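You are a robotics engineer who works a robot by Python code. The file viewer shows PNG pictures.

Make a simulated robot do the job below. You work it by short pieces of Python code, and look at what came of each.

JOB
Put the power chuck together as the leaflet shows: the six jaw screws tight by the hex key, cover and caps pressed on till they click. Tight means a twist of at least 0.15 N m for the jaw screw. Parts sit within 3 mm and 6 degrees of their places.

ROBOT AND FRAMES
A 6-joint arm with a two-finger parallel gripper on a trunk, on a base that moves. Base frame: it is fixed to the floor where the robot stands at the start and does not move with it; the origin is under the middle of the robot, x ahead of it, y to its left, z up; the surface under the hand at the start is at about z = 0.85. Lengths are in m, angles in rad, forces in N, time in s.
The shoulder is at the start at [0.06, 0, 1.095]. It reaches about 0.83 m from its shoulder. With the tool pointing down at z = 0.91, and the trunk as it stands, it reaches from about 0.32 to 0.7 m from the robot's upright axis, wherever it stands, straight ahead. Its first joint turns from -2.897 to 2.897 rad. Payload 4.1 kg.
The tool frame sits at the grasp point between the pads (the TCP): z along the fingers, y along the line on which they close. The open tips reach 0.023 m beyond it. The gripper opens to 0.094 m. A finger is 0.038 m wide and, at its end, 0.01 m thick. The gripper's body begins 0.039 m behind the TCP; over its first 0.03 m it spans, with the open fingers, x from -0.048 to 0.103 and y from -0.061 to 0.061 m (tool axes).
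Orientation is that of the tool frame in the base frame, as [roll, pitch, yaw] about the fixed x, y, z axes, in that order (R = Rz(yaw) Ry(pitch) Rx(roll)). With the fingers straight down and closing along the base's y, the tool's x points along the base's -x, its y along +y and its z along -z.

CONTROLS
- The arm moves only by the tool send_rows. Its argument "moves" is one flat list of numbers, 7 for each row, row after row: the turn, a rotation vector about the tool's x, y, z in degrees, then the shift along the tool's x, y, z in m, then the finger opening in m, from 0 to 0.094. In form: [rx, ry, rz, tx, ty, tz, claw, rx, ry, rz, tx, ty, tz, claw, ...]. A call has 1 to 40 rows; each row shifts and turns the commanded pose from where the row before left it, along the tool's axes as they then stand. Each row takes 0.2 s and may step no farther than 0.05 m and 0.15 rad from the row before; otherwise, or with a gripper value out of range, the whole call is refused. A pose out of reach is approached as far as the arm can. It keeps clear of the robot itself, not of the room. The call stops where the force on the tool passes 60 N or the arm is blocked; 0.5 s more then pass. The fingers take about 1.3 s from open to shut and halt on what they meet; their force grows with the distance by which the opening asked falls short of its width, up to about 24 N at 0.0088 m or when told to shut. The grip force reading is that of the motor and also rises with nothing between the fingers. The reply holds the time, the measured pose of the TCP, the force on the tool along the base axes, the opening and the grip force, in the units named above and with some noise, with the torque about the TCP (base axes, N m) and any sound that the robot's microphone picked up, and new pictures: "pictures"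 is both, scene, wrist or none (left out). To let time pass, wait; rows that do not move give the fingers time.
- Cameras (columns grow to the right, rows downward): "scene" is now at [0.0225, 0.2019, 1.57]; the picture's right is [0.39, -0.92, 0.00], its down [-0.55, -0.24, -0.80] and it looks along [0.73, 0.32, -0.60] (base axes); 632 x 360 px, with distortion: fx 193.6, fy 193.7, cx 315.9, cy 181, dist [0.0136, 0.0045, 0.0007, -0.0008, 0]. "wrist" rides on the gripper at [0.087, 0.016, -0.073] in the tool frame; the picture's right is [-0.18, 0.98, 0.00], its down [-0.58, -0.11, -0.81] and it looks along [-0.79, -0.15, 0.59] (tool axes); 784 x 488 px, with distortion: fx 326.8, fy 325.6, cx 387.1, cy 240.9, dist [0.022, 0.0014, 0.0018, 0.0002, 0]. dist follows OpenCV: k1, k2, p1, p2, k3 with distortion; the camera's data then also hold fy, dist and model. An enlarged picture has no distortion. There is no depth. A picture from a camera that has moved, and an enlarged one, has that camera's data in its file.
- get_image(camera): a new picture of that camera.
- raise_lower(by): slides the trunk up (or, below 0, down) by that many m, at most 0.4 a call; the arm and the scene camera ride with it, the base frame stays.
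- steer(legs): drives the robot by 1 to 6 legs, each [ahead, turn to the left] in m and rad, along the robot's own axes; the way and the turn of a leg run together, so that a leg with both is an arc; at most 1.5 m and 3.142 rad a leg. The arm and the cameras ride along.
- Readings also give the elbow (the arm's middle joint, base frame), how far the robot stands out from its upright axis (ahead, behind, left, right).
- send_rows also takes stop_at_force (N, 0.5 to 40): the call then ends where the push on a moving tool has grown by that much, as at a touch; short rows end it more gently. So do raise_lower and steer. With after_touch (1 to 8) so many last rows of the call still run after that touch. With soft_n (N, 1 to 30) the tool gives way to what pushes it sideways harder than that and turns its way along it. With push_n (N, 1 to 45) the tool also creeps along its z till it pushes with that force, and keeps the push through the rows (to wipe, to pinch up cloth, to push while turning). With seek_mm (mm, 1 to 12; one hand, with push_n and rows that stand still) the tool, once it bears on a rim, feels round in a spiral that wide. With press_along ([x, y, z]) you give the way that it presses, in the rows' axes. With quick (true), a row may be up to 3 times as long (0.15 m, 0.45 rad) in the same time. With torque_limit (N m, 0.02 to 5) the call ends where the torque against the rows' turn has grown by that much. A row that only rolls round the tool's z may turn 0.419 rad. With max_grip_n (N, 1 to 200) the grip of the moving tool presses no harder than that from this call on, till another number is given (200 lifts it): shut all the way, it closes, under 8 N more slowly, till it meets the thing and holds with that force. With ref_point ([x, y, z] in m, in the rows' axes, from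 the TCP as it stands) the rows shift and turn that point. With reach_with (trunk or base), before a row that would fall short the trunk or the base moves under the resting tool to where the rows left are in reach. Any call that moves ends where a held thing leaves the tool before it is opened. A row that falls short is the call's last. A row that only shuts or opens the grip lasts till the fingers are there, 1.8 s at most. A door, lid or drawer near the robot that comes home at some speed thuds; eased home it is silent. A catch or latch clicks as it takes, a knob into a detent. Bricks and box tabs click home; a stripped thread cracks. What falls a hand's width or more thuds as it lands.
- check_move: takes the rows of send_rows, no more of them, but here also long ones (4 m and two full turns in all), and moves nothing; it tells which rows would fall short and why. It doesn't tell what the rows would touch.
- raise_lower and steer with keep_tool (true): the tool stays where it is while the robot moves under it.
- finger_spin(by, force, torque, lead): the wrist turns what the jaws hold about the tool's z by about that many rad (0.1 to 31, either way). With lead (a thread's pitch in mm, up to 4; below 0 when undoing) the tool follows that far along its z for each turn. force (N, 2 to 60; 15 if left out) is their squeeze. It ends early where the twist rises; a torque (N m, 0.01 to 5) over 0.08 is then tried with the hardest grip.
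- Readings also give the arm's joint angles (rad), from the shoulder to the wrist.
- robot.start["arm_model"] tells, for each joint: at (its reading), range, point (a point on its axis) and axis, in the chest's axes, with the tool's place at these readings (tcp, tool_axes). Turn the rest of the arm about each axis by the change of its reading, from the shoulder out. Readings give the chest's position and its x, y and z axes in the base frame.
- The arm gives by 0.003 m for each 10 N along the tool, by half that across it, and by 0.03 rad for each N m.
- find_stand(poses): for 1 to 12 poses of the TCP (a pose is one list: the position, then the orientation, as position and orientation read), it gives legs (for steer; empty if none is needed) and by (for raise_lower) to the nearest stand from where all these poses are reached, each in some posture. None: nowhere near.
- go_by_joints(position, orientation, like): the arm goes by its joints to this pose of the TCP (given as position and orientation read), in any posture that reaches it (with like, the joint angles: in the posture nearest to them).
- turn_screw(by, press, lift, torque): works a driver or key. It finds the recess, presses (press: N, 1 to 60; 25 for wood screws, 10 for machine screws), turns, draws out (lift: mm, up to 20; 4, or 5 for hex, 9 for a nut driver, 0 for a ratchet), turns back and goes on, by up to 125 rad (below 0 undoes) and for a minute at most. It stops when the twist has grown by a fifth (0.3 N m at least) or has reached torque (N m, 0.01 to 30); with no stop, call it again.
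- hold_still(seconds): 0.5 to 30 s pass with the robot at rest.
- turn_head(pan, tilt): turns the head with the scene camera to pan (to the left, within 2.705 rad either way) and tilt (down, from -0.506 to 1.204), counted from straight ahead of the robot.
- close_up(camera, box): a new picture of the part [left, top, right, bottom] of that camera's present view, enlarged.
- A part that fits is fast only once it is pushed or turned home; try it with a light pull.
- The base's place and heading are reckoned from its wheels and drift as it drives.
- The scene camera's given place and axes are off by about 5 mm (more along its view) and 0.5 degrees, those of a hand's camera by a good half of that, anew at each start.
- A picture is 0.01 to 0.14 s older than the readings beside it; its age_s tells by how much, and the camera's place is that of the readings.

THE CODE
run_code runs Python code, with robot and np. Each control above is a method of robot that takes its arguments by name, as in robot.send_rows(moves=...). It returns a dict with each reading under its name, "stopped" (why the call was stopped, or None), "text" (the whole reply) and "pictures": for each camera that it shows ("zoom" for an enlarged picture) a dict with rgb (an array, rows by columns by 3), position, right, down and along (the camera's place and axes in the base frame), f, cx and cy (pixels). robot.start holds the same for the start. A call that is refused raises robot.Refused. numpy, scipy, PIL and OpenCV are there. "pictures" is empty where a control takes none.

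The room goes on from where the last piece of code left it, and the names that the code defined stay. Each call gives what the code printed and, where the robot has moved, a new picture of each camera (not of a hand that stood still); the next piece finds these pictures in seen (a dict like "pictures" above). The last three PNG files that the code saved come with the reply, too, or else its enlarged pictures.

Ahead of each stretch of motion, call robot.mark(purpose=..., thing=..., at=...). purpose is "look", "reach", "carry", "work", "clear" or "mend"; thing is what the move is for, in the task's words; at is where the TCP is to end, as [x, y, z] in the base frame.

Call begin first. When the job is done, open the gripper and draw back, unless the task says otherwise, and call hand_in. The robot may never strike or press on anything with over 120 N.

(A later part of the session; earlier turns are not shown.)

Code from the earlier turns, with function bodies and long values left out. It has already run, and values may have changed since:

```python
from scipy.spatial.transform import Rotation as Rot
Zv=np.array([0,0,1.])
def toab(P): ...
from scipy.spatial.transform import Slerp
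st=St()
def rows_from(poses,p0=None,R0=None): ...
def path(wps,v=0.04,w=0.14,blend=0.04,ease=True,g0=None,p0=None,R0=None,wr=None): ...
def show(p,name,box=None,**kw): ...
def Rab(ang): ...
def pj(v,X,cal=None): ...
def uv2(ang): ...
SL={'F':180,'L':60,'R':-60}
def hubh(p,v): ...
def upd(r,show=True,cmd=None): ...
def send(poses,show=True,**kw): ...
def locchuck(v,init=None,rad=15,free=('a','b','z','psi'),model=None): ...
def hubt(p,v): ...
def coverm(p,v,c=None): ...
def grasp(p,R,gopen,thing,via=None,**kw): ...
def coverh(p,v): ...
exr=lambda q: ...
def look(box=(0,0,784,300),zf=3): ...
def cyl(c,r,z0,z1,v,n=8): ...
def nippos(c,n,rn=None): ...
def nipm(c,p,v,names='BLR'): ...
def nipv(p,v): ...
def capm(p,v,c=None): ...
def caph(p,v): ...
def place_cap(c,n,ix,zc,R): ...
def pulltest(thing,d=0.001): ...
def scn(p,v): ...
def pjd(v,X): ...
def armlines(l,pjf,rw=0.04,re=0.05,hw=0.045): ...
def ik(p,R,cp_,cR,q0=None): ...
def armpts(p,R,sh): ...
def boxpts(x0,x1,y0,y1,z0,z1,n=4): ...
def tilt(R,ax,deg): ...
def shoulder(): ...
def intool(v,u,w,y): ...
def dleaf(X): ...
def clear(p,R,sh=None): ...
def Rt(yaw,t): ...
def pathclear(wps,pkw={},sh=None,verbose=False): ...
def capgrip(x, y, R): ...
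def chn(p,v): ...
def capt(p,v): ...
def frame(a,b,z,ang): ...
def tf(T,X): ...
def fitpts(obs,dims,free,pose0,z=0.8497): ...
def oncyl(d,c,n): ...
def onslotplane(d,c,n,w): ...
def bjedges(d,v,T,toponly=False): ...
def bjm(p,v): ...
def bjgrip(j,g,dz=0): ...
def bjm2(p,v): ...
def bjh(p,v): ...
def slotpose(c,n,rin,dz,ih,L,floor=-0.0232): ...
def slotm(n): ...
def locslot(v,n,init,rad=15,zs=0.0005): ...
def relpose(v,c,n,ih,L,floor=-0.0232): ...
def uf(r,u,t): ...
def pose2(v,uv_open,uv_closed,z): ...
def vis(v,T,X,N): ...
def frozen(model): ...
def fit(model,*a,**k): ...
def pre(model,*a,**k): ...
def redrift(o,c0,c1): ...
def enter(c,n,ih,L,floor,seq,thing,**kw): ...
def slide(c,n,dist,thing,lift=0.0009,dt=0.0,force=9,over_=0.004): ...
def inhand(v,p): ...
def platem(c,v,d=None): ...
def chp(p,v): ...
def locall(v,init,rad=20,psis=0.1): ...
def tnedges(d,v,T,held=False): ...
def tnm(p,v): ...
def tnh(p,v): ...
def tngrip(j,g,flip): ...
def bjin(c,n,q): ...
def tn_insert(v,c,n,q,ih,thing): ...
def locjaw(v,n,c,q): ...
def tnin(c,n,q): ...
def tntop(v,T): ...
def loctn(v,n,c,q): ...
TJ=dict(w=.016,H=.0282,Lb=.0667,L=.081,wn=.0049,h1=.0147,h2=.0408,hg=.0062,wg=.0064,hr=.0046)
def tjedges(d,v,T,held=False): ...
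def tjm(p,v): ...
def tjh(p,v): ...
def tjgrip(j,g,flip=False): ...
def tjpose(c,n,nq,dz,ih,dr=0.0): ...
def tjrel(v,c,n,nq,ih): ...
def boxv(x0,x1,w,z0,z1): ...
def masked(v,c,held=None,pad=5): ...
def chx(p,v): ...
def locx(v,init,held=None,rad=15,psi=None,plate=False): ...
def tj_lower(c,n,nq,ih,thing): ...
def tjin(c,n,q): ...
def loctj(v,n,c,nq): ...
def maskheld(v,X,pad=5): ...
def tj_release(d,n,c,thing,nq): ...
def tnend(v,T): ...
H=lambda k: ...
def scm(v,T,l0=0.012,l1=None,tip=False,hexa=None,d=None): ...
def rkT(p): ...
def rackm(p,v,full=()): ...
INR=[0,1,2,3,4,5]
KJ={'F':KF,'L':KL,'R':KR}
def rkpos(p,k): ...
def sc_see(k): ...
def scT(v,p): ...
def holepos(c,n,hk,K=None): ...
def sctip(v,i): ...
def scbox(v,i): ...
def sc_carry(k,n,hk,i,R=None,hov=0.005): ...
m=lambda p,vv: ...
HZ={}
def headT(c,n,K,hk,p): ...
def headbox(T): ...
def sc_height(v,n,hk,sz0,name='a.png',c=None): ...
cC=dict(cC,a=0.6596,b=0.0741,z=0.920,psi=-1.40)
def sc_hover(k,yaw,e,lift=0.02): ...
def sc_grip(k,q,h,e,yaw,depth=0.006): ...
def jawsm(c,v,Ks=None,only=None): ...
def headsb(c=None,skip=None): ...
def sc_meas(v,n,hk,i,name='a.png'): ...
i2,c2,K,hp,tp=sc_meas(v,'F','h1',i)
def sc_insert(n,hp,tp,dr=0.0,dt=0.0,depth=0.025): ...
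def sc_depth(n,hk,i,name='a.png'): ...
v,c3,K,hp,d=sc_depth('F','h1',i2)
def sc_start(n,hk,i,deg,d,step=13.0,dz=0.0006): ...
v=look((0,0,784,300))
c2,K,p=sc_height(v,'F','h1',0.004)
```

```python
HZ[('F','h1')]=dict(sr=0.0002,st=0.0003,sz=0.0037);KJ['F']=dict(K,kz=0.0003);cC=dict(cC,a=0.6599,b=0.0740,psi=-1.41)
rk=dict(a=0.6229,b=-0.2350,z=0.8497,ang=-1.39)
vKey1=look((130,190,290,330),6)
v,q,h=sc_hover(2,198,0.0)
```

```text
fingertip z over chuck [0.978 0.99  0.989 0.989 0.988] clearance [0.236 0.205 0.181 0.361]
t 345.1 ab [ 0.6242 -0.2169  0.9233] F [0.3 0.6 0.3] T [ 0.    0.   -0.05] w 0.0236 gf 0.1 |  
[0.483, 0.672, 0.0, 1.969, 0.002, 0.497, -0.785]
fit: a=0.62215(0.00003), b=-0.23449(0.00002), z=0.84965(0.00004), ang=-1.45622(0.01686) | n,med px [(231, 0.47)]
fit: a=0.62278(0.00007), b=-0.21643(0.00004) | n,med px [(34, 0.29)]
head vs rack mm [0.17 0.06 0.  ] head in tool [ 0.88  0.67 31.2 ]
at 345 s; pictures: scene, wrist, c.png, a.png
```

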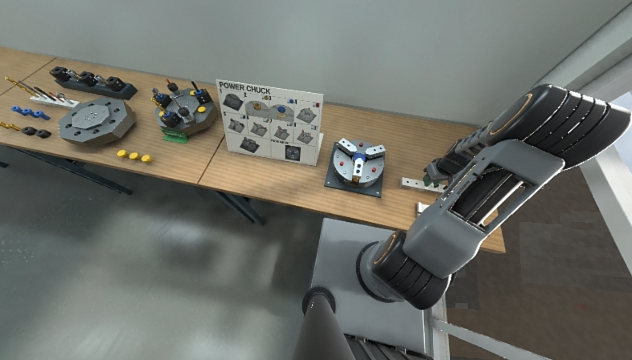

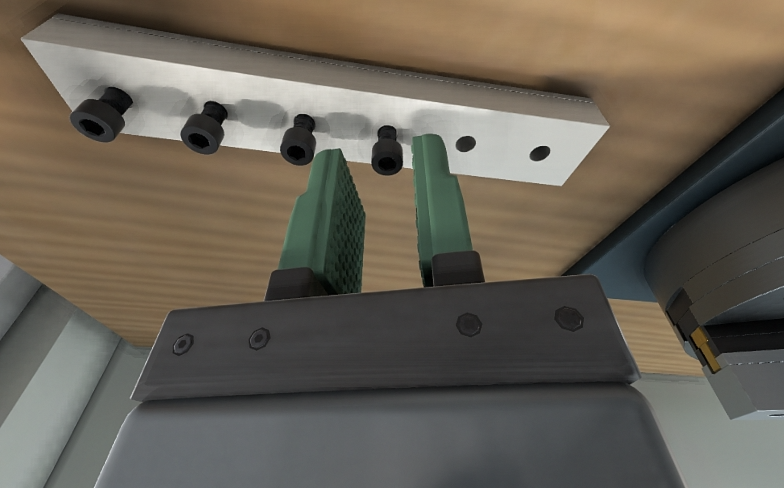

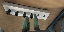

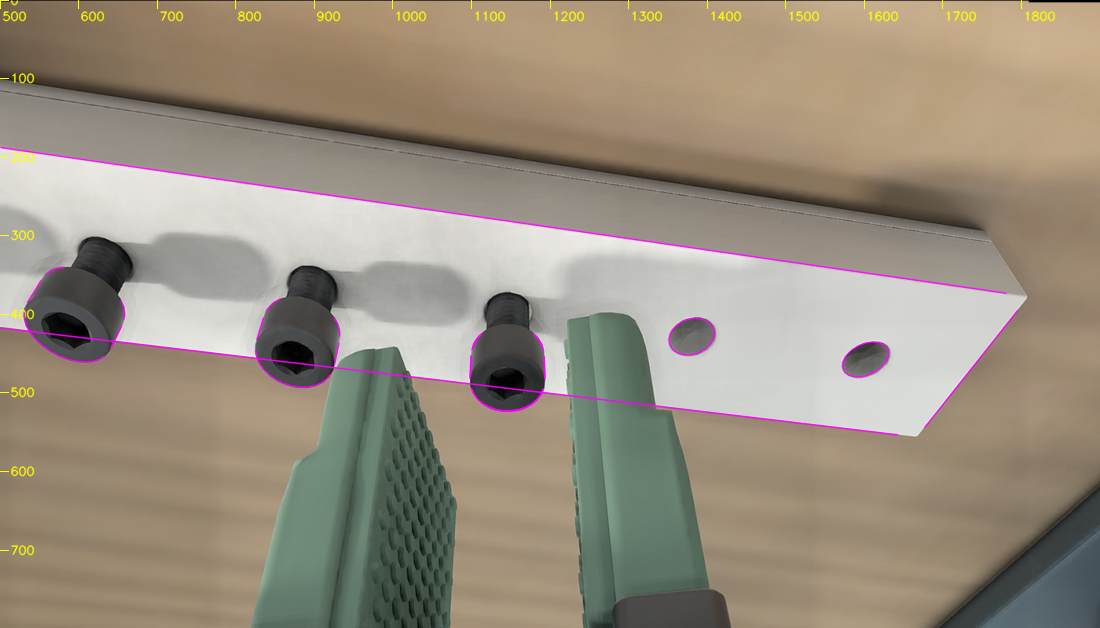

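```python
def sc_carry(k,n,hk,i,yaw,hov=0.005):
    R=Rab(yaw);INR.remove(k) if k in INR else None
    tl=np.array([i['ix'],i['iy'],i['iz']+0.038]);tg=holepos(cC,n,hk)+Zv*hov-R@tl
    p0=st.p.copy();d=tg-p0;d[2]=0;d/=np.linalg.norm(d);sl=Slerp([0,1],Rot.from_matrix([st.R,R]))
    up=path([(p0+Zv*0.026,st.R,0.0)],v=0.012,ease=False)
    wps=[(np.r_[(p0+d*0.015)[:2],tg[2]+0.035],sl(0.25).as_matrix(),0.0),(tg+Zv*0.035-d*0.01,sl(0.93).as_matrix(),0.0),(tg,R,0.0)]
    ps=up+path(wps,p0=up[-1][0],R0=st.R,g0=0.0,v=0.042,blend=0.05)
    X=np.array([toab(p+Q@tl) for p,Q,g in ps]);rr=np.hypot(X[:,0]-cC['a'],X[:,1]-cC['b']);print('tip z over chuck',X[rr<0.125,2].round(3),'clearance',np.array([clear(p,Q) for p,Q,g in ps]).min(0).round(3))
    t=robot.check_move(moves=rows_from(ps))['text'];assert 'every row is in reach' in t,t
    robot.mark(purpose='carry',thing='jaw screw',at=[float(x) for x in tg]);r=send(ps);print(r['joint angles']);return r
v,i=sc_grip(2,q,h,0.0,198)
assert abs(i['ix'])<0.002 and 0.0155<i['iz']<0.019 and st.r['gripper_width']>0.009
r=sc_carry(2,'L','h2',i,280)
v=look((0,0,784,300))
i2,c2,K,hp,tp=sc_meas(v,'L','h2',i,'b.png')
```

```text
t 346.4 ab [ 0.6238 -0.2176  0.9087] F [ 0.2 -0.6  0.8] T [-0.01  0.02 -0.02] w 0.0122 gf 24.3 |  ['mean force: [0.43, 0.25, -0.13]']
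fit: a=0.62304(0.00003), b=-0.23488(0.00002), z=0.85009(0.00004), ang=-1.39196(0.01878) | n,med px [(211, 0.47)]
head in tool by rack [-0.1   0.18 16.72]
fit: ix=-0.00041(0.00013), iy=0.00001(0.00005), iz=0.01672(0.00010) | n,med px [(27, 0.18)]
tip z over chuck [1.004 1.004 1.004 1.004 0.985 0.969] clearance [0.135 0.108 0.086 0.294]
t 350.2 ab [0.6921 0.1264 1.0235] F [ 0.9 -0.1 -0.4] T [-0.01 -0.    0.02] w 0.0121 gf 23.8 |  
[-0.326, 0.555, 0.0, 1.763, -0.002, 0.833, -1.408]
fit: ix=-0.00054(0.00012), iy=0.00002(0.00011), rx=-0.00162(0.00385), ry=-0.00664(0.00360) | n,med px [(33, 0.34)]
fit: a=0.65903(0.00006), b=0.07412(0.00007), z=0.92026(0.00010), psi=-1.52645(0.03896) | n,med px [(117, 0.49)]
fit: ro=0.10257(0.00005), kt=0.00010(0.00010), kz=0.00033(0.00009), ky=-0.35870(0.10017) | n,med px [(66, 0.45)]
tip - hole: r -0.19 t 0.02 z 4.42 mm
at 350 s; pictures: scene, wrist, a.png, c.png, b.png
```

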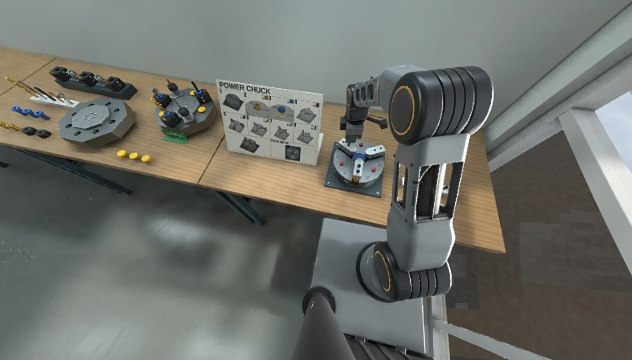

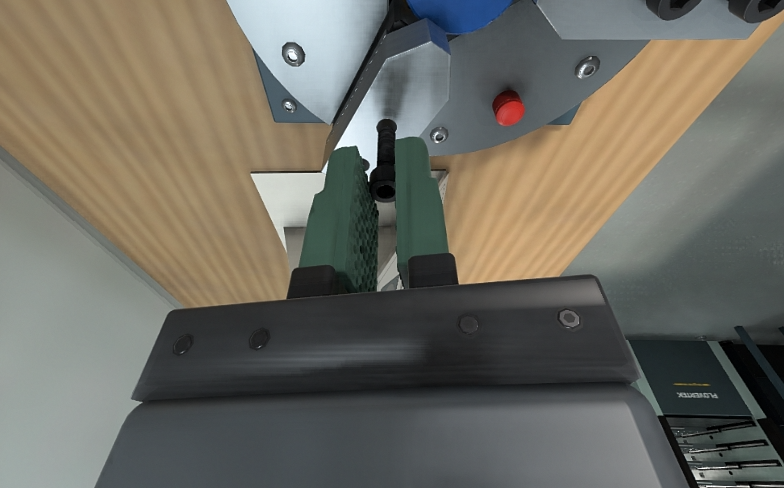

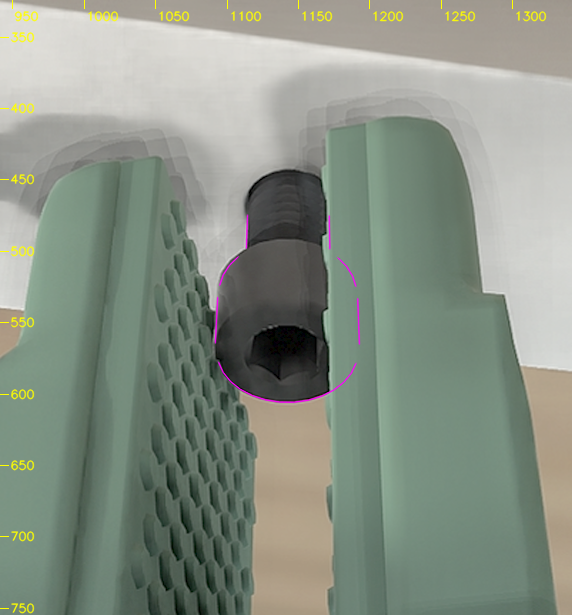

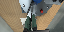

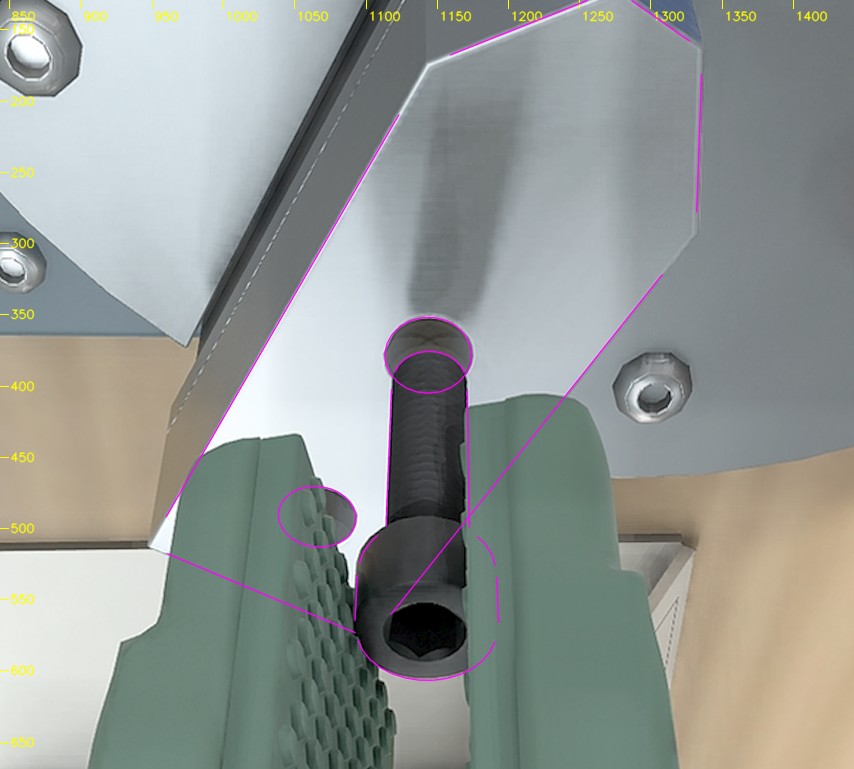

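```python
r=sc_insert('L',hp,tp,-0.0002)
v,c3,K,hp,d=sc_depth('L','h2',i2)
```

```text
t 352.7 ab [0.6908 0.1258 0.9938] F [-1.1 -0.3  0.8] T [ 0.01 -0.04  0.03] w 0.0121 gf 24.4 | stopped in row 10: the force on the tool changed by as much as was asked; the commanded pose now lies on the r 
   F out/t/z [-0.8  0.8  0.8] T [-0.03 -0.02  0.03]
depth by readings 25.3
fit: a=0.65827(0.00004), b=0.07420(0.00007), z=0.92008(0.00008), psi=-1.48538(0.03178) | n,med px [(112, 0.32)]
fit: ro=0.10231(0.00005), kt=-0.00015(0.00017), kz=0.00030(0.00010), ky=-0.51310(0.15720) | n,med px [(33, 0.47)]
head underside - hole (if not slipped): r -0.17 t -0.39 z 4.60 mm
at 353 s; pictures: scene, wrist, c.png, a.png
```

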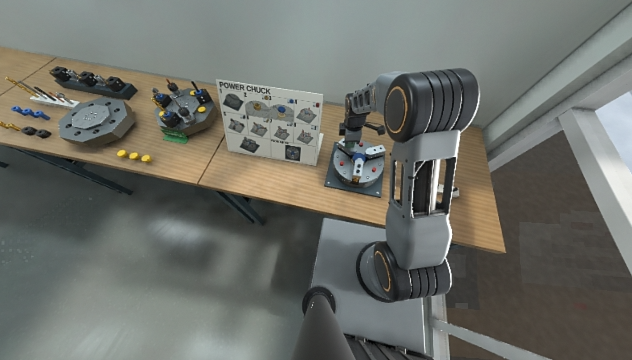

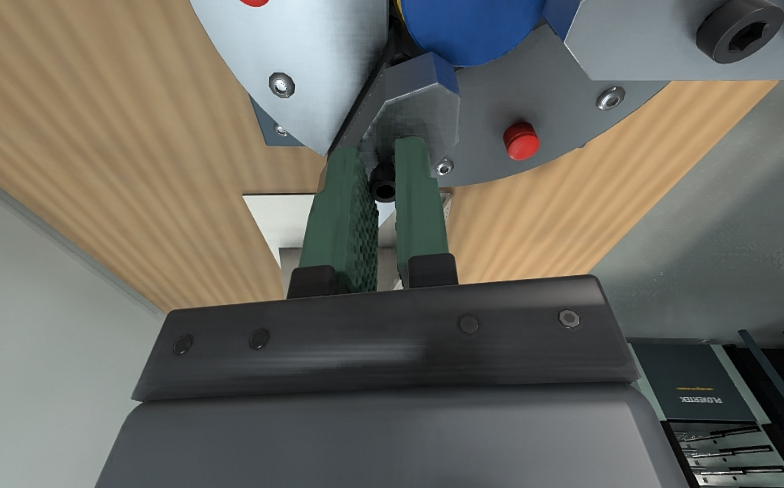

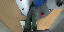

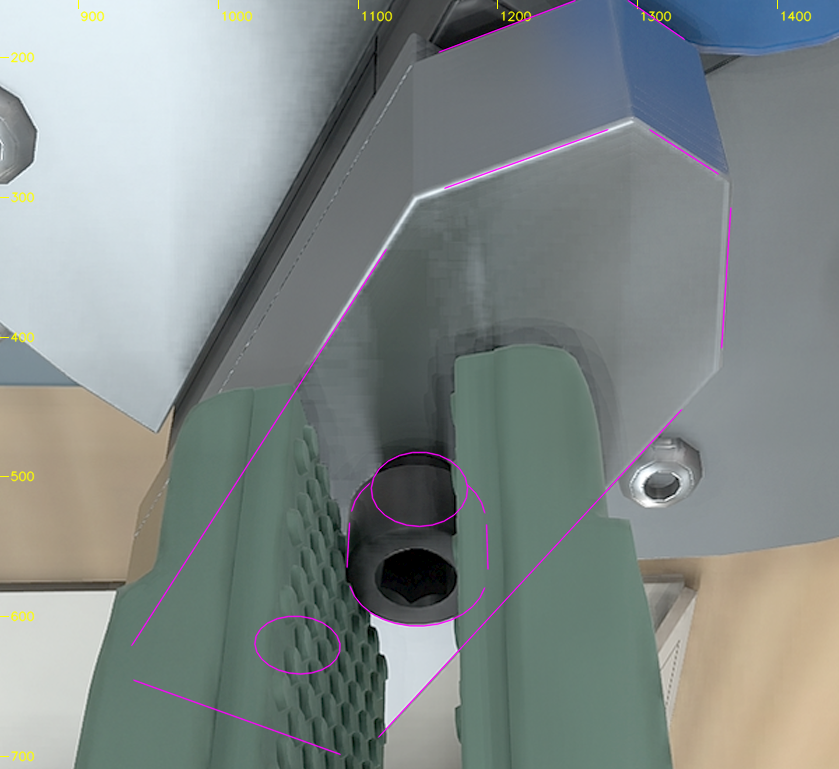

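```python
def sc_roll(n,deg,d,dz=0.0009,step=20.0):
    u,t=uv2(SL[n]+cC['psi']);p0=st.p-np.r_[d[:2],0]*0.5-Zv*dz;R0=st.R.copy();N=int(np.ceil(deg/step))+1
    w=np.ones(N);w[0]=w[-1]=0.5;s=np.cumsum(w)/w.sum()
    ps=[(p0,R0,0.0)]+[(p0,R0@Rot.from_rotvec([0,0,np.radians(deg*x)]).as_matrix(),0.0) for x in s]
    C=np.array([clear(p,Q) for p,Q,g in ps]).min(0);print('clearance',C.round(3));assert C.min()>0.02
    rows=np.array(rows_from(ps));rows[np.abs(rows)<1e-9]=0;rows=[float(x) for x in rows]
    tx=robot.check_move(moves=rows)['text'];assert 'every row is in reach' in tx,tx
    robot.mark(purpose='work',thing='jaw screw',at=[float(x) for x in p0])
    r=robot.send_rows(moves=rows,torque_limit=0.1);upd(r,cmd=None if r['stopped'] else ps[-1][:2]);uf(r,u,t);print(r['joint angles'])
    if r['stopped']: return r
    robot.mark(purpose='clear',thing='jaw screw',at=[float(x) for x in st.p+Zv*0.02])
    return send([(st.p,st.R,0.019)])
r=sc_roll('L',165,d)
v=look((0,0,784,300))
c2,K,p=sc_height(v,'L','h2',0.0036)
```

```text
clearance [0.122 0.099 0.06  0.29 ]
t 355.2 ab [0.691  0.1259 0.9932] F [-1.   2.4  1.4] T [0.07 0.06 0.01] w 0.0121 gf 24.0 |  
   F out/t/z [1.6 2.1 1.4] T [ 0.09 -0.03  0.01]
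[-0.326, 0.614, 0.0, 1.775, 0.0, 0.757, 1.471]
t 355.9 ab [0.6916 0.1264 0.9932] F [-0.3 -0.9  0.6] T [-0.02 -0.02 -0.01] w 0.019 gf 0.0 |  ['mean force: [-0.2, 1.02, 0.25]']
fit: a=0.65867(0.00003), b=0.07424(0.00004), z=0.92003(0.00006), psi=-1.39413(0.02164) | n,med px [(156, 0.31)]
fit: ro=0.10277(0.00004), kt=-0.00002(0.00008), kz=0.00030(0.00010), ky=-0.15584(0.12210) | n,med px [(59, 0.45)]
fit: sr=-0.00004(0.00021), st=0.00071(0.00022), sz=0.00466(0.00030) | n,med px [(33, 0.26)]
head: r -0.04 t 0.71 gap 4.66 mm; jaw ro 102.77
at 356 s; pictures: scene, wrist, c.png, a.png
```

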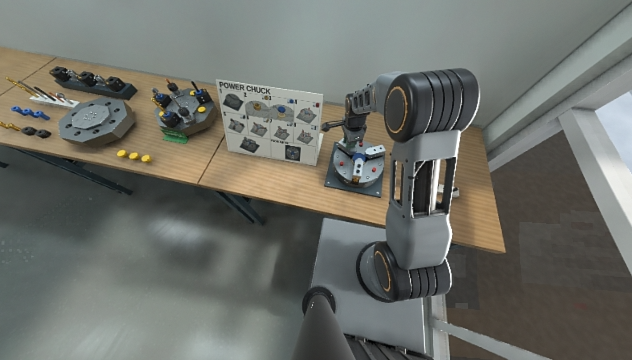

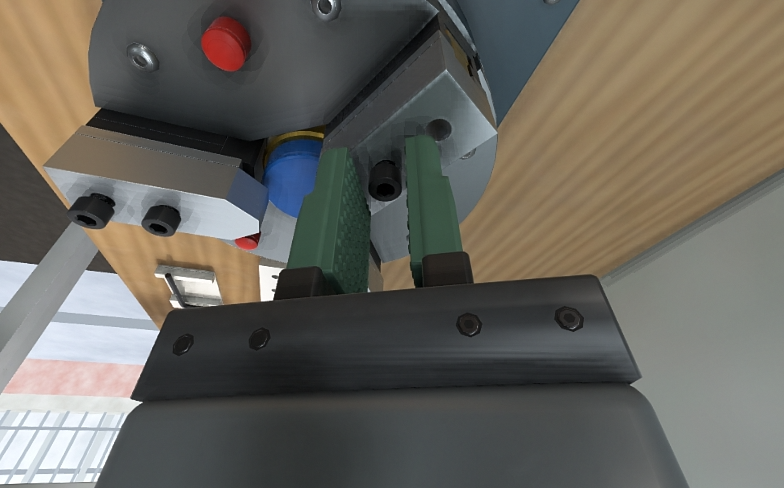

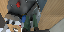

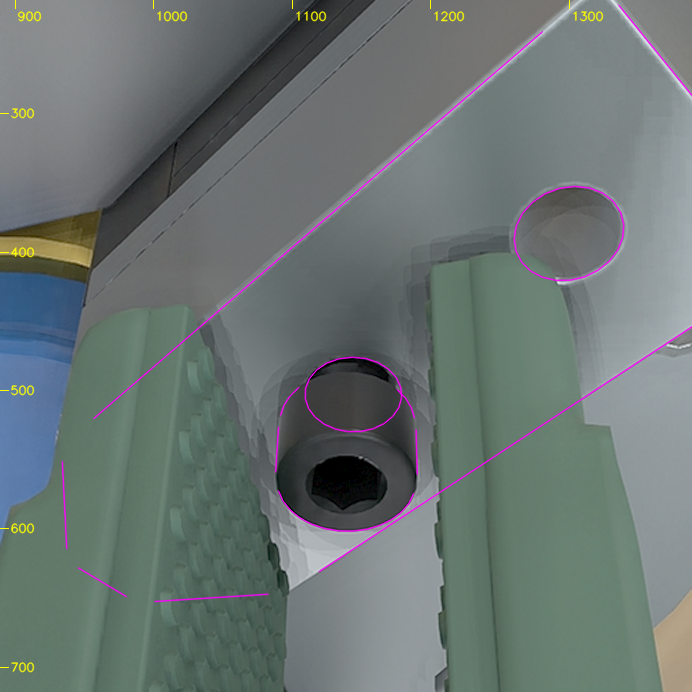

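```python
HZ[('L','h2')]=dict(sr=0.0,st=0.0003,sz=0.0042);KJ['L']=dict(K,kz=0.0003,ro=0.1026)
v,q,h=sc_hover(3,198,0.010)
```

```text
fingertip z over chuck [0.978 0.99  0.989 0.989 0.988 0.988 0.987] clearance [0.125 0.101 0.065 0.291]
t 359.5 ab [ 0.6315 -0.2514  0.9231] F [-0.1  1.2 -0.8] T [0. 0. 0.] w 0.0242 gf 0.1 |  
[0.545, 0.716, 0.0, 1.876, 0.003, 0.548, -0.846]
fit: a=0.62328(0.00003), b=-0.23516(0.00002), z=0.85031(0.00004), ang=-1.46034(0.01634) | n,med px [(223, 0.44)]
fit: a=0.62291(0.00006), b=-0.25314(0.00003) | n,med px [(34, 0.19)]
head vs rack mm [0.09 0.02 0.  ] head in tool [ 9.4   0.48 30.61]
at 360 s; pictures: scene, wrist, c.png, a.png
```

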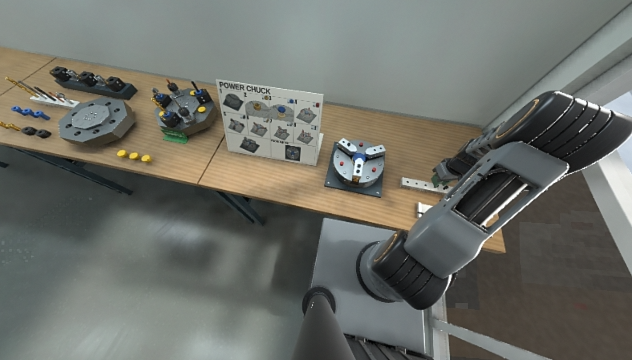

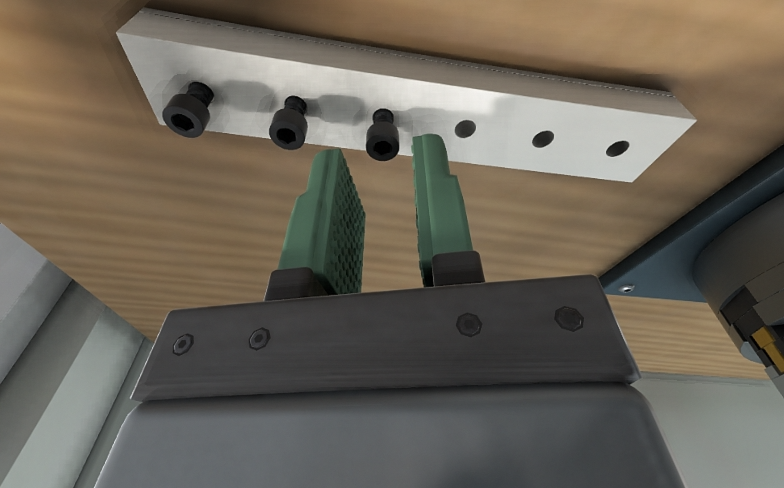

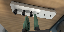

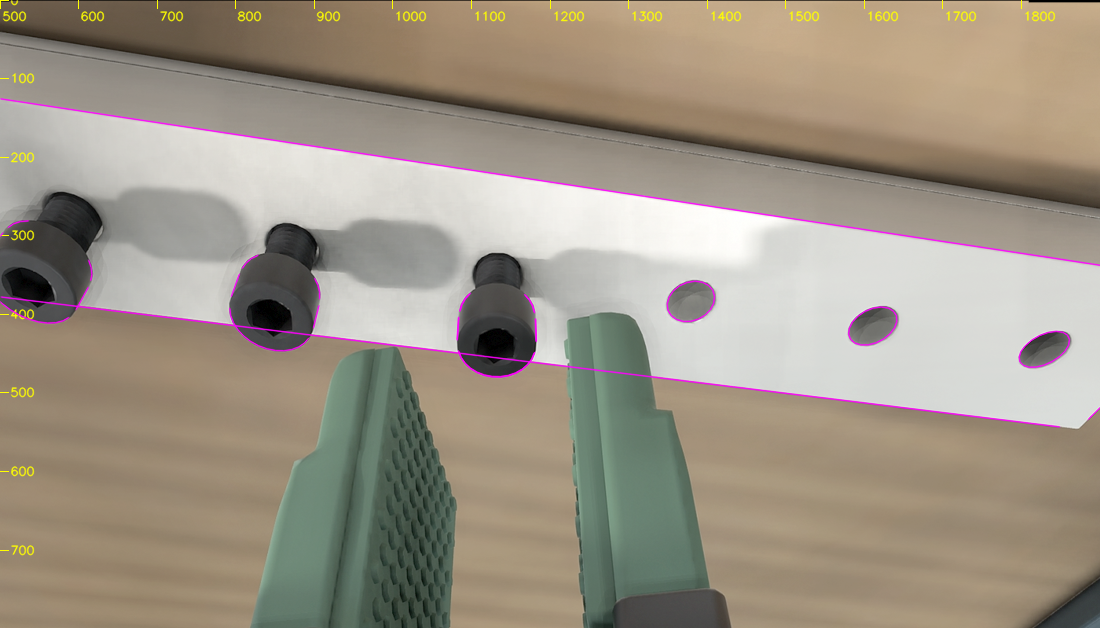

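```python
v,i=sc_grip(3,q,h,0.010,198)
assert abs(i['ix']-0.010)<0.002 and 0.0155<i['iz']<0.019 and st.r['gripper_width']>0.009
r=sc_carry(3,'L','h1',i,283.6)
v=look((0,0,784,300))
i2,c2,K,hp,tp=sc_meas(v,'L','h1',i,'b.png')
```

```text
t 360.8 ab [ 0.633  -0.2499  0.9103] F [-0.6  0.6 -0.4] T [0.   0.01 0.02] w 0.0121 gf 23.9 |  ['mean force: [-0.24, 0.1, -0.33]']
fit: a=0.62309(0.00003), b=-0.23513(0.00002), z=0.85057(0.00004), ang=-1.42104(0.01675) | n,med px [(201, 0.47)]
head in tool by rack [10.21  0.03 17.31]
fit: ix=0.01027(0.00011), iy=-0.00002(0.00004), iz=0.01730(0.00010) | n,med px [(42, 0.17)]
tip z over chuck [1.004 1.004 1.004 1.004 1.003 0.984 0.969] clearance [0.108 0.077 0.051 0.281]
t 365.0 ab [0.7024 0.1592 1.0239] F [-1.4 -0.3 -0.4] T [ 0.   -0.02  0.03] w 0.012 gf 24.2 |  
[-0.384, 0.607, 0.0, 1.674, -0.003, 0.86, -1.408]
fit: ix=0.01027(0.00007), iy=-0.00005(0.00007), rx=0.00106(0.00321), ry=-0.00153(0.00481) | n,med px [(43, 0.33)]
fit: a=0.65849(0.00007), b=0.07443(0.00011), z=0.91942(0.00017), psi=-1.42345(0.05248) | n,med px [(87, 0.23)]
fit: ro=0.10277(0.00008), kt=-0.00037(0.00009), kz=0.00033(0.00010), ky=-0.62635(0.14245) | n,med px [(38, 0.33)]
tip - hole: r -0.21 t -0.38 z 4.50 mm
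at 365 s; pictures: scene, wrist, a.png, c.png, b.png
```

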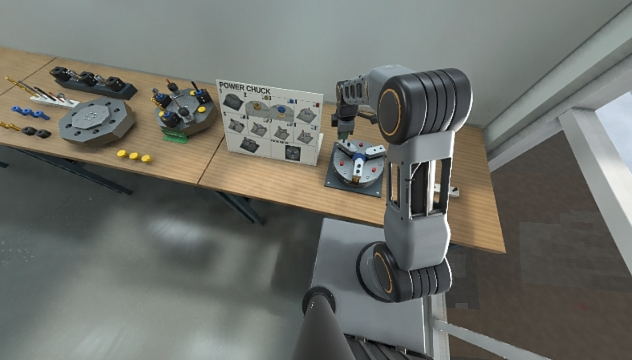

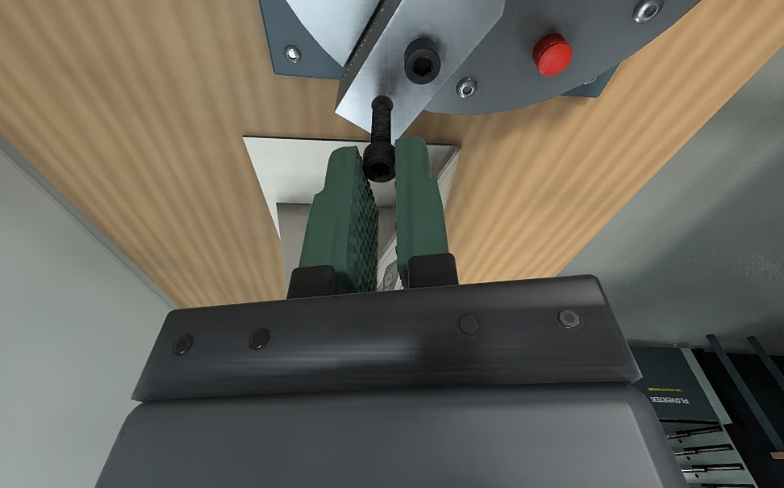

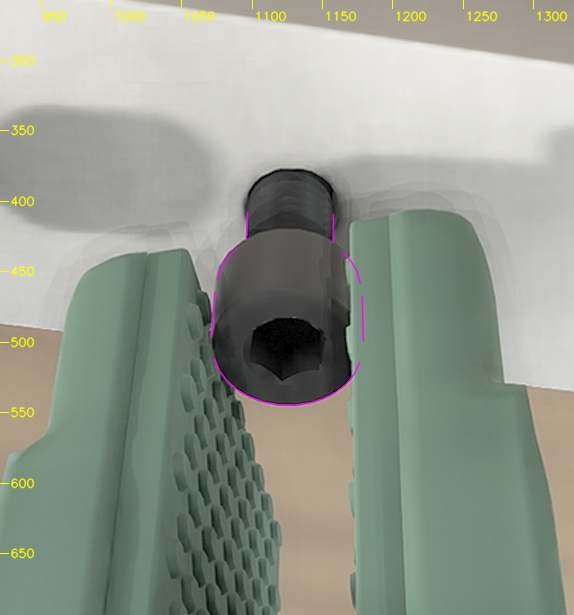

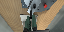

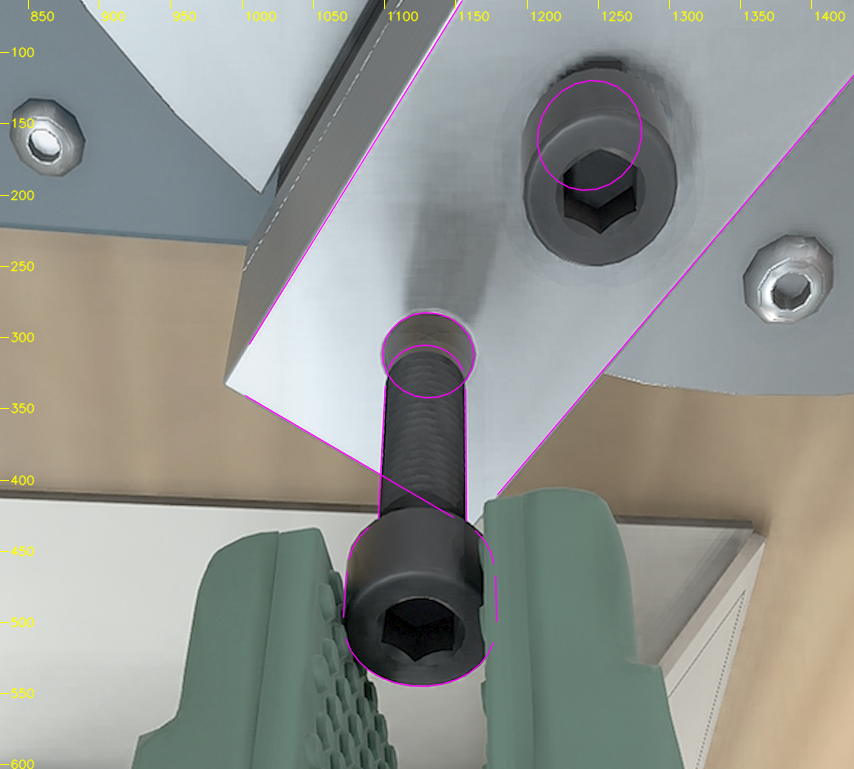

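```python
r=sc_insert('L',hp,tp,-0.0002,0.0001)
v,c3,K,hp,d=sc_depth('L','h1',i2)
```

```text
t 367.4 ab [0.7026 0.16   0.9946] F [ 0.6  0.7 -0.6] T [ 0.01  0.05 -0.01] w 0.012 gf 23.7 | stopped in row 10: the force on the tool changed by as much as was asked; the commanded pose now lies on the r 
   F out/t/z [ 0.9 -0.1 -0.6] T [ 0.05  0.02 -0.01]
depth by readings 24.1
fit: a=0.65917(0.00006), b=0.07367(0.00004), z=0.92023(0.00008), psi=-1.49616(0.03471) | n,med px [(104, 0.48)]
fit: ro=0.10236(0.00011), kt=0.00046(0.00009), kz=0.00031(0.00010), ky=0.01366(0.12017) | n,med px [(23, 0.19)]
head underside - hole (if not slipped): r 1.47 t 0.43 z 4.79 mm
at 367 s; pictures: scene, wrist, c.png, a.png
```

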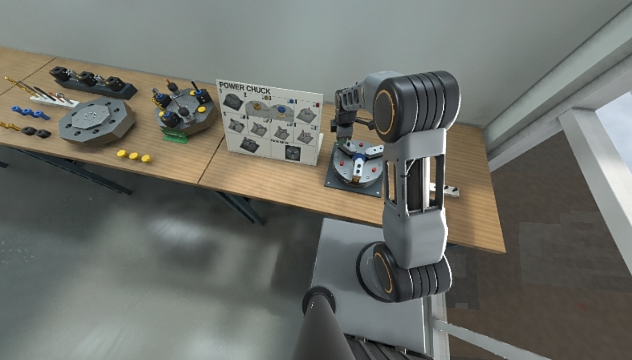

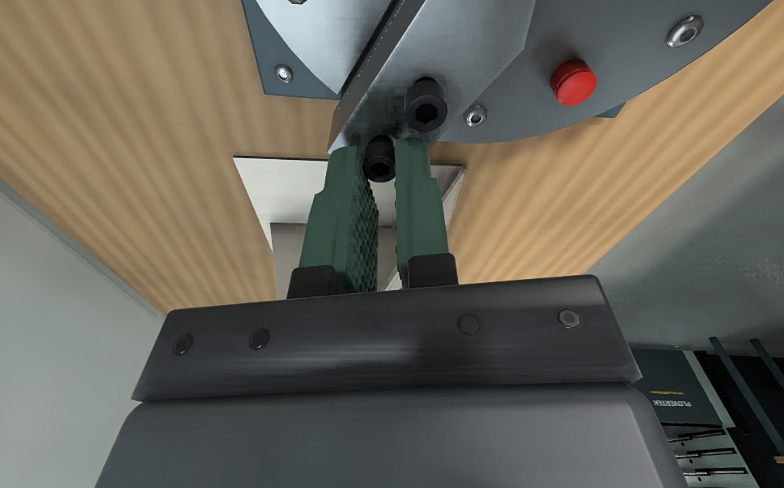

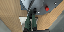

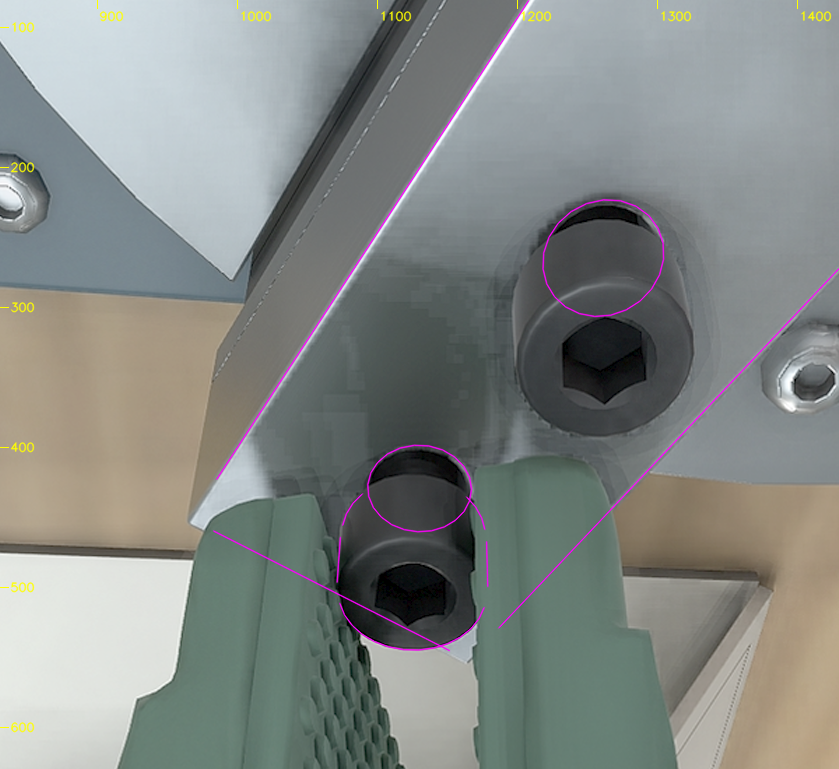

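```python
r=sc_start('L','h1',i2,90,d,step=8.3,dz=0.0009)
v=look((0,0,784,300))
c2,K,p=sc_height(v,'L','h1',0.004)
```

```text
clearance [0.089 0.063 0.041 0.27 ]
t 370.3 ab [0.7143 0.1518 0.9946] F [-1.1 -0.6 -1.4] T [-0.    0.01  0.01] w 0.012 gf 24.1 |  
   F out/t/z [-1.1  0.7 -1.4] T [0.01 0.01 0.01]
[-0.358, 0.684, 0.0, 1.641, 0.003, 0.82, 0.133]
t 371.0 ab [0.7152 0.1509 0.9953] F [-0.  -0.3  0.6] T [ 0.02 -0.02  0.04] w 0.018 gf 0.1 |  ['mean force: [-0.17, -0.02, -0.87]']
code46:11: RuntimeWarning: invalid value encountered in arccos
  o=campose(v)[0];d=(o-c)[:2];D_=np.linalg.norm(d);an=np.arctan2(d[1],d[0]);da=np.arccos(r/D_)
code29:9: RuntimeWarning: invalid value encountered in cast
  X=(np.round(x)+DX).astype(int);Y=(np.round(y)+DY).astype(int);ins=(X>3)&(X<W-3)&(Y>3)&(Y<H-3)
code17:48: RuntimeWarning: invalid value encountered in cast
  ei=np.clip(np.round(e).astype(int),0,[W-1,H-1]); ok&=~v['mask'][ei[:,1],ei[:,0]]
fit: a=0.65978(0.00009), b=0.07467(0.00011), z=0.91970(0.00012), psi=-1.38144(0.05292) | n,med px [(92, 0.46)]
fit: ro=0.10254(0.00004), kt=0.00048(0.00008), kz=0.00032(0.00008), ky=0.10908(0.07210) | n,med px [(38, 0.18)]
fit: sr=-0.00013(0.00017), st=-0.00096(0.00027), sz=0.00373(0.00036) | n,med px [(33, 0.35)]
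head: r -0.13 t -0.96 gap 3.73 mm; jaw ro 102.54
at 371 s; pictures: scene, wrist, c.png, a.png
```

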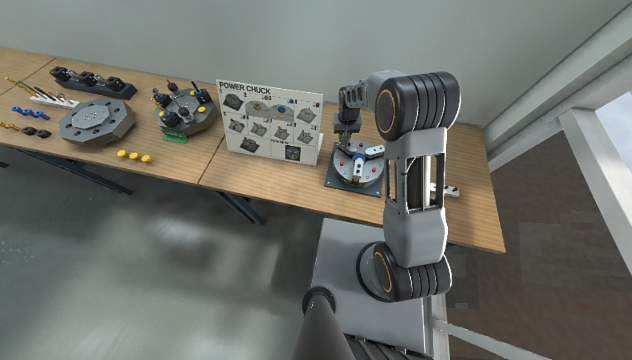

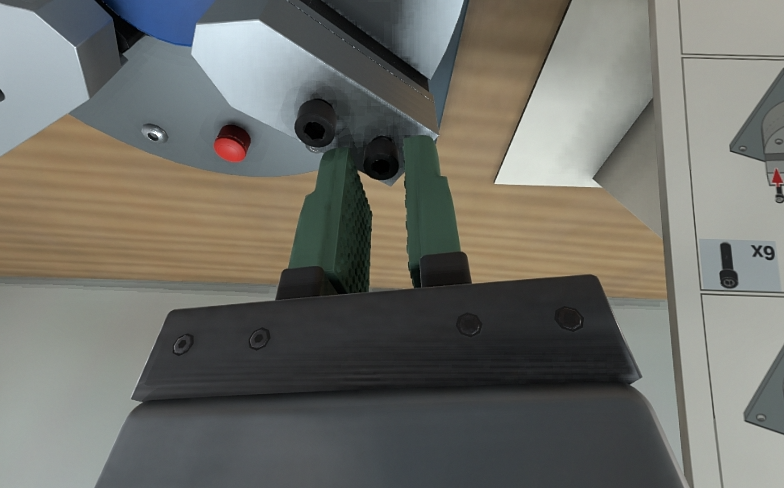

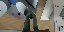

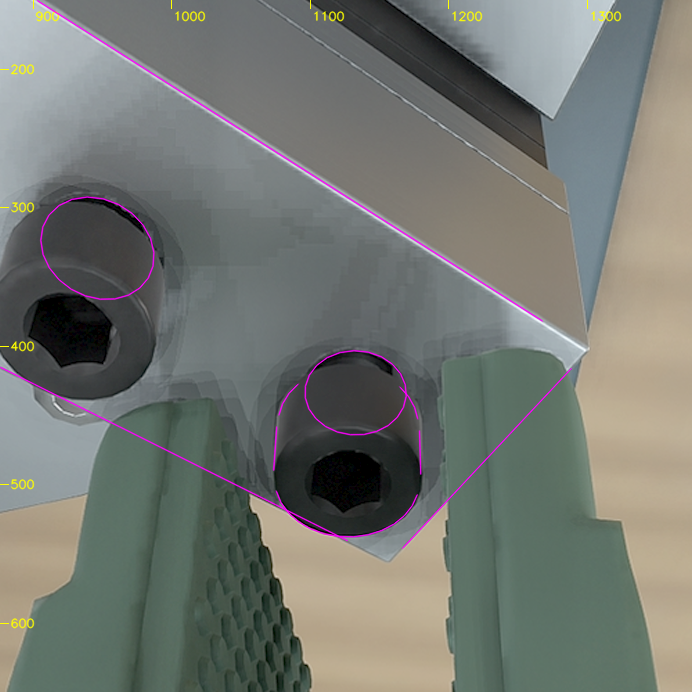

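```python
import warnings;warnings.filterwarnings('ignore')
HZ[('L','h1')]=dict(sr=0.0,st=-0.0004,sz=0.0041);KJ['L']=dict(K,kz=0.0003);cC=dict(cC,a=0.6593,b=0.0741,psi=-1.42)
v,q,h=sc_hover(4,198,0.0)
```

```text
fingertip z over chuck [0.98  0.992 0.991 0.99  0.99  0.989] clearance [0.095 0.069 0.044 0.27 ]
t 374.6 ab [ 0.6216 -0.2902  0.923 ] F [-0.1  0.5 -0.3] T [-0.01  0.   -0.06] w 0.0241 gf 0.0 |  
[0.632, 0.738, 0.0, 1.829, 0.005, 0.569, -0.939]
fit: a=0.62371(0.00004), b=-0.23481(0.00003), z=0.84968(0.00005), ang=-1.31983(0.02038) | n,med px [(206, 0.45)]
fit: a=0.62275(0.00007), b=-0.28875(0.00004) | n,med px [(34, 0.26)]
head vs rack mm [0.29 0.05 0.  ] head in tool [-1.72  0.79 31.11]
at 375 s; pictures: scene, wrist, c.png, a.png
```

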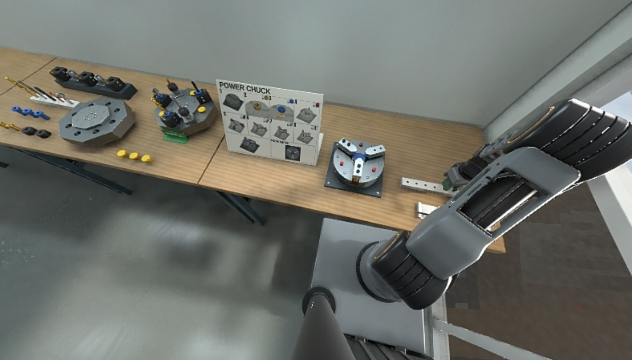

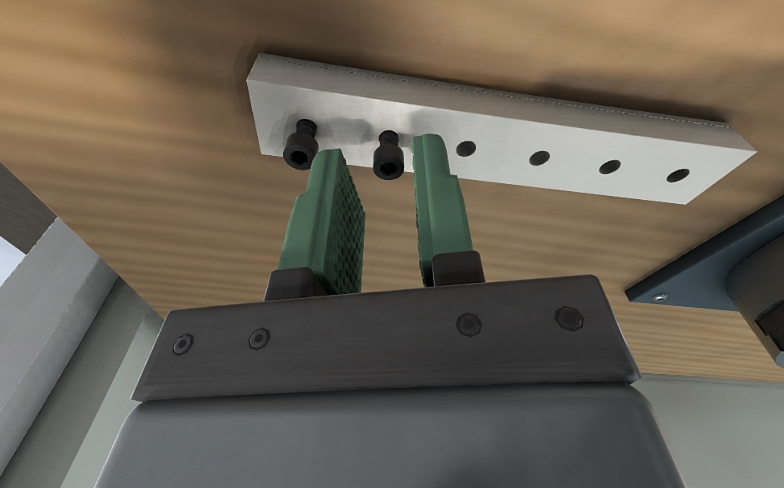

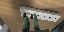

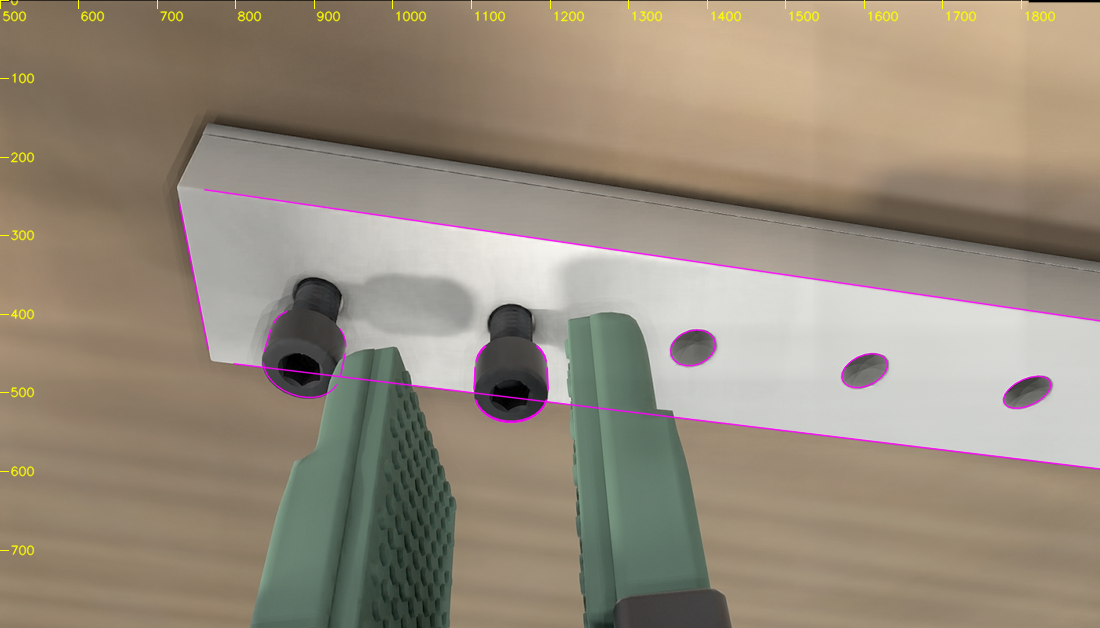

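```python
v,i=sc_grip(4,q,h,0.0,198)
assert abs(i['ix'])<0.002 and 0.0155<i['iz']<0.019 and st.r['gripper_width']>0.009
r=sc_carry(4,'R','h2',i,272)
v=look((0,0,784,300))
i2,c2,K,hp,tp=sc_meas(v,'R','h2',i,'b.png')
```

```text
t 376.1 ab [ 0.623  -0.2887  0.9093] F [ 0.5 -0.   0.5] T [0.02 0.02 0.  ] w 0.0121 gf 24.6 |  ['mean force: [-0.18, -0.14, 0.21]']
fit: a=0.62295(0.00003), b=-0.23474(0.00003), z=0.84966(0.00004), ang=-1.37480(0.02073) | n,med px [(188, 0.47)]
head in tool by rack [ 1.37  0.05 16.87]
fit: ix=0.00116(0.00013), iy=-0.00007(0.00005), iz=0.01686(0.00010) | n,med px [(28, 0.26)]
tip z over chuck [1.004 1.004 0.985 0.969] clearance [0.219 0.201 0.182 0.3  ]
t 379.6 ab [0.6873 0.0233 1.0229] F [-0.2  0.1 -0.5] T [ 0.02 -0.01  0.04] w 0.012 gf 24.1 |  
[-0.106, 0.483, 0.0, 1.887, -0.007, 0.77, -1.489]
fit: ix=0.00088(0.00011), iy=-0.00010(0.00009), rx=0.00393(0.00314), ry=-0.00885(0.00348) | n,med px [(40, 0.36)]
fit: a=0.65865(0.00003), b=0.07488(0.00004), z=0.91965(0.00007), psi=-1.31185(0.02253) | n,med px [(202, 0.38)]
fit: ro=0.10265(0.00004), kt=0.00059(0.00007), kz=0.00032(0.00009), ky=-0.09885(0.10083) | n,med px [(94, 0.54)]
tip - hole: r -1.74 t -0.39 z 4.05 mm
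at 380 s; pictures: scene, wrist, a.png, c.png, b.png
```

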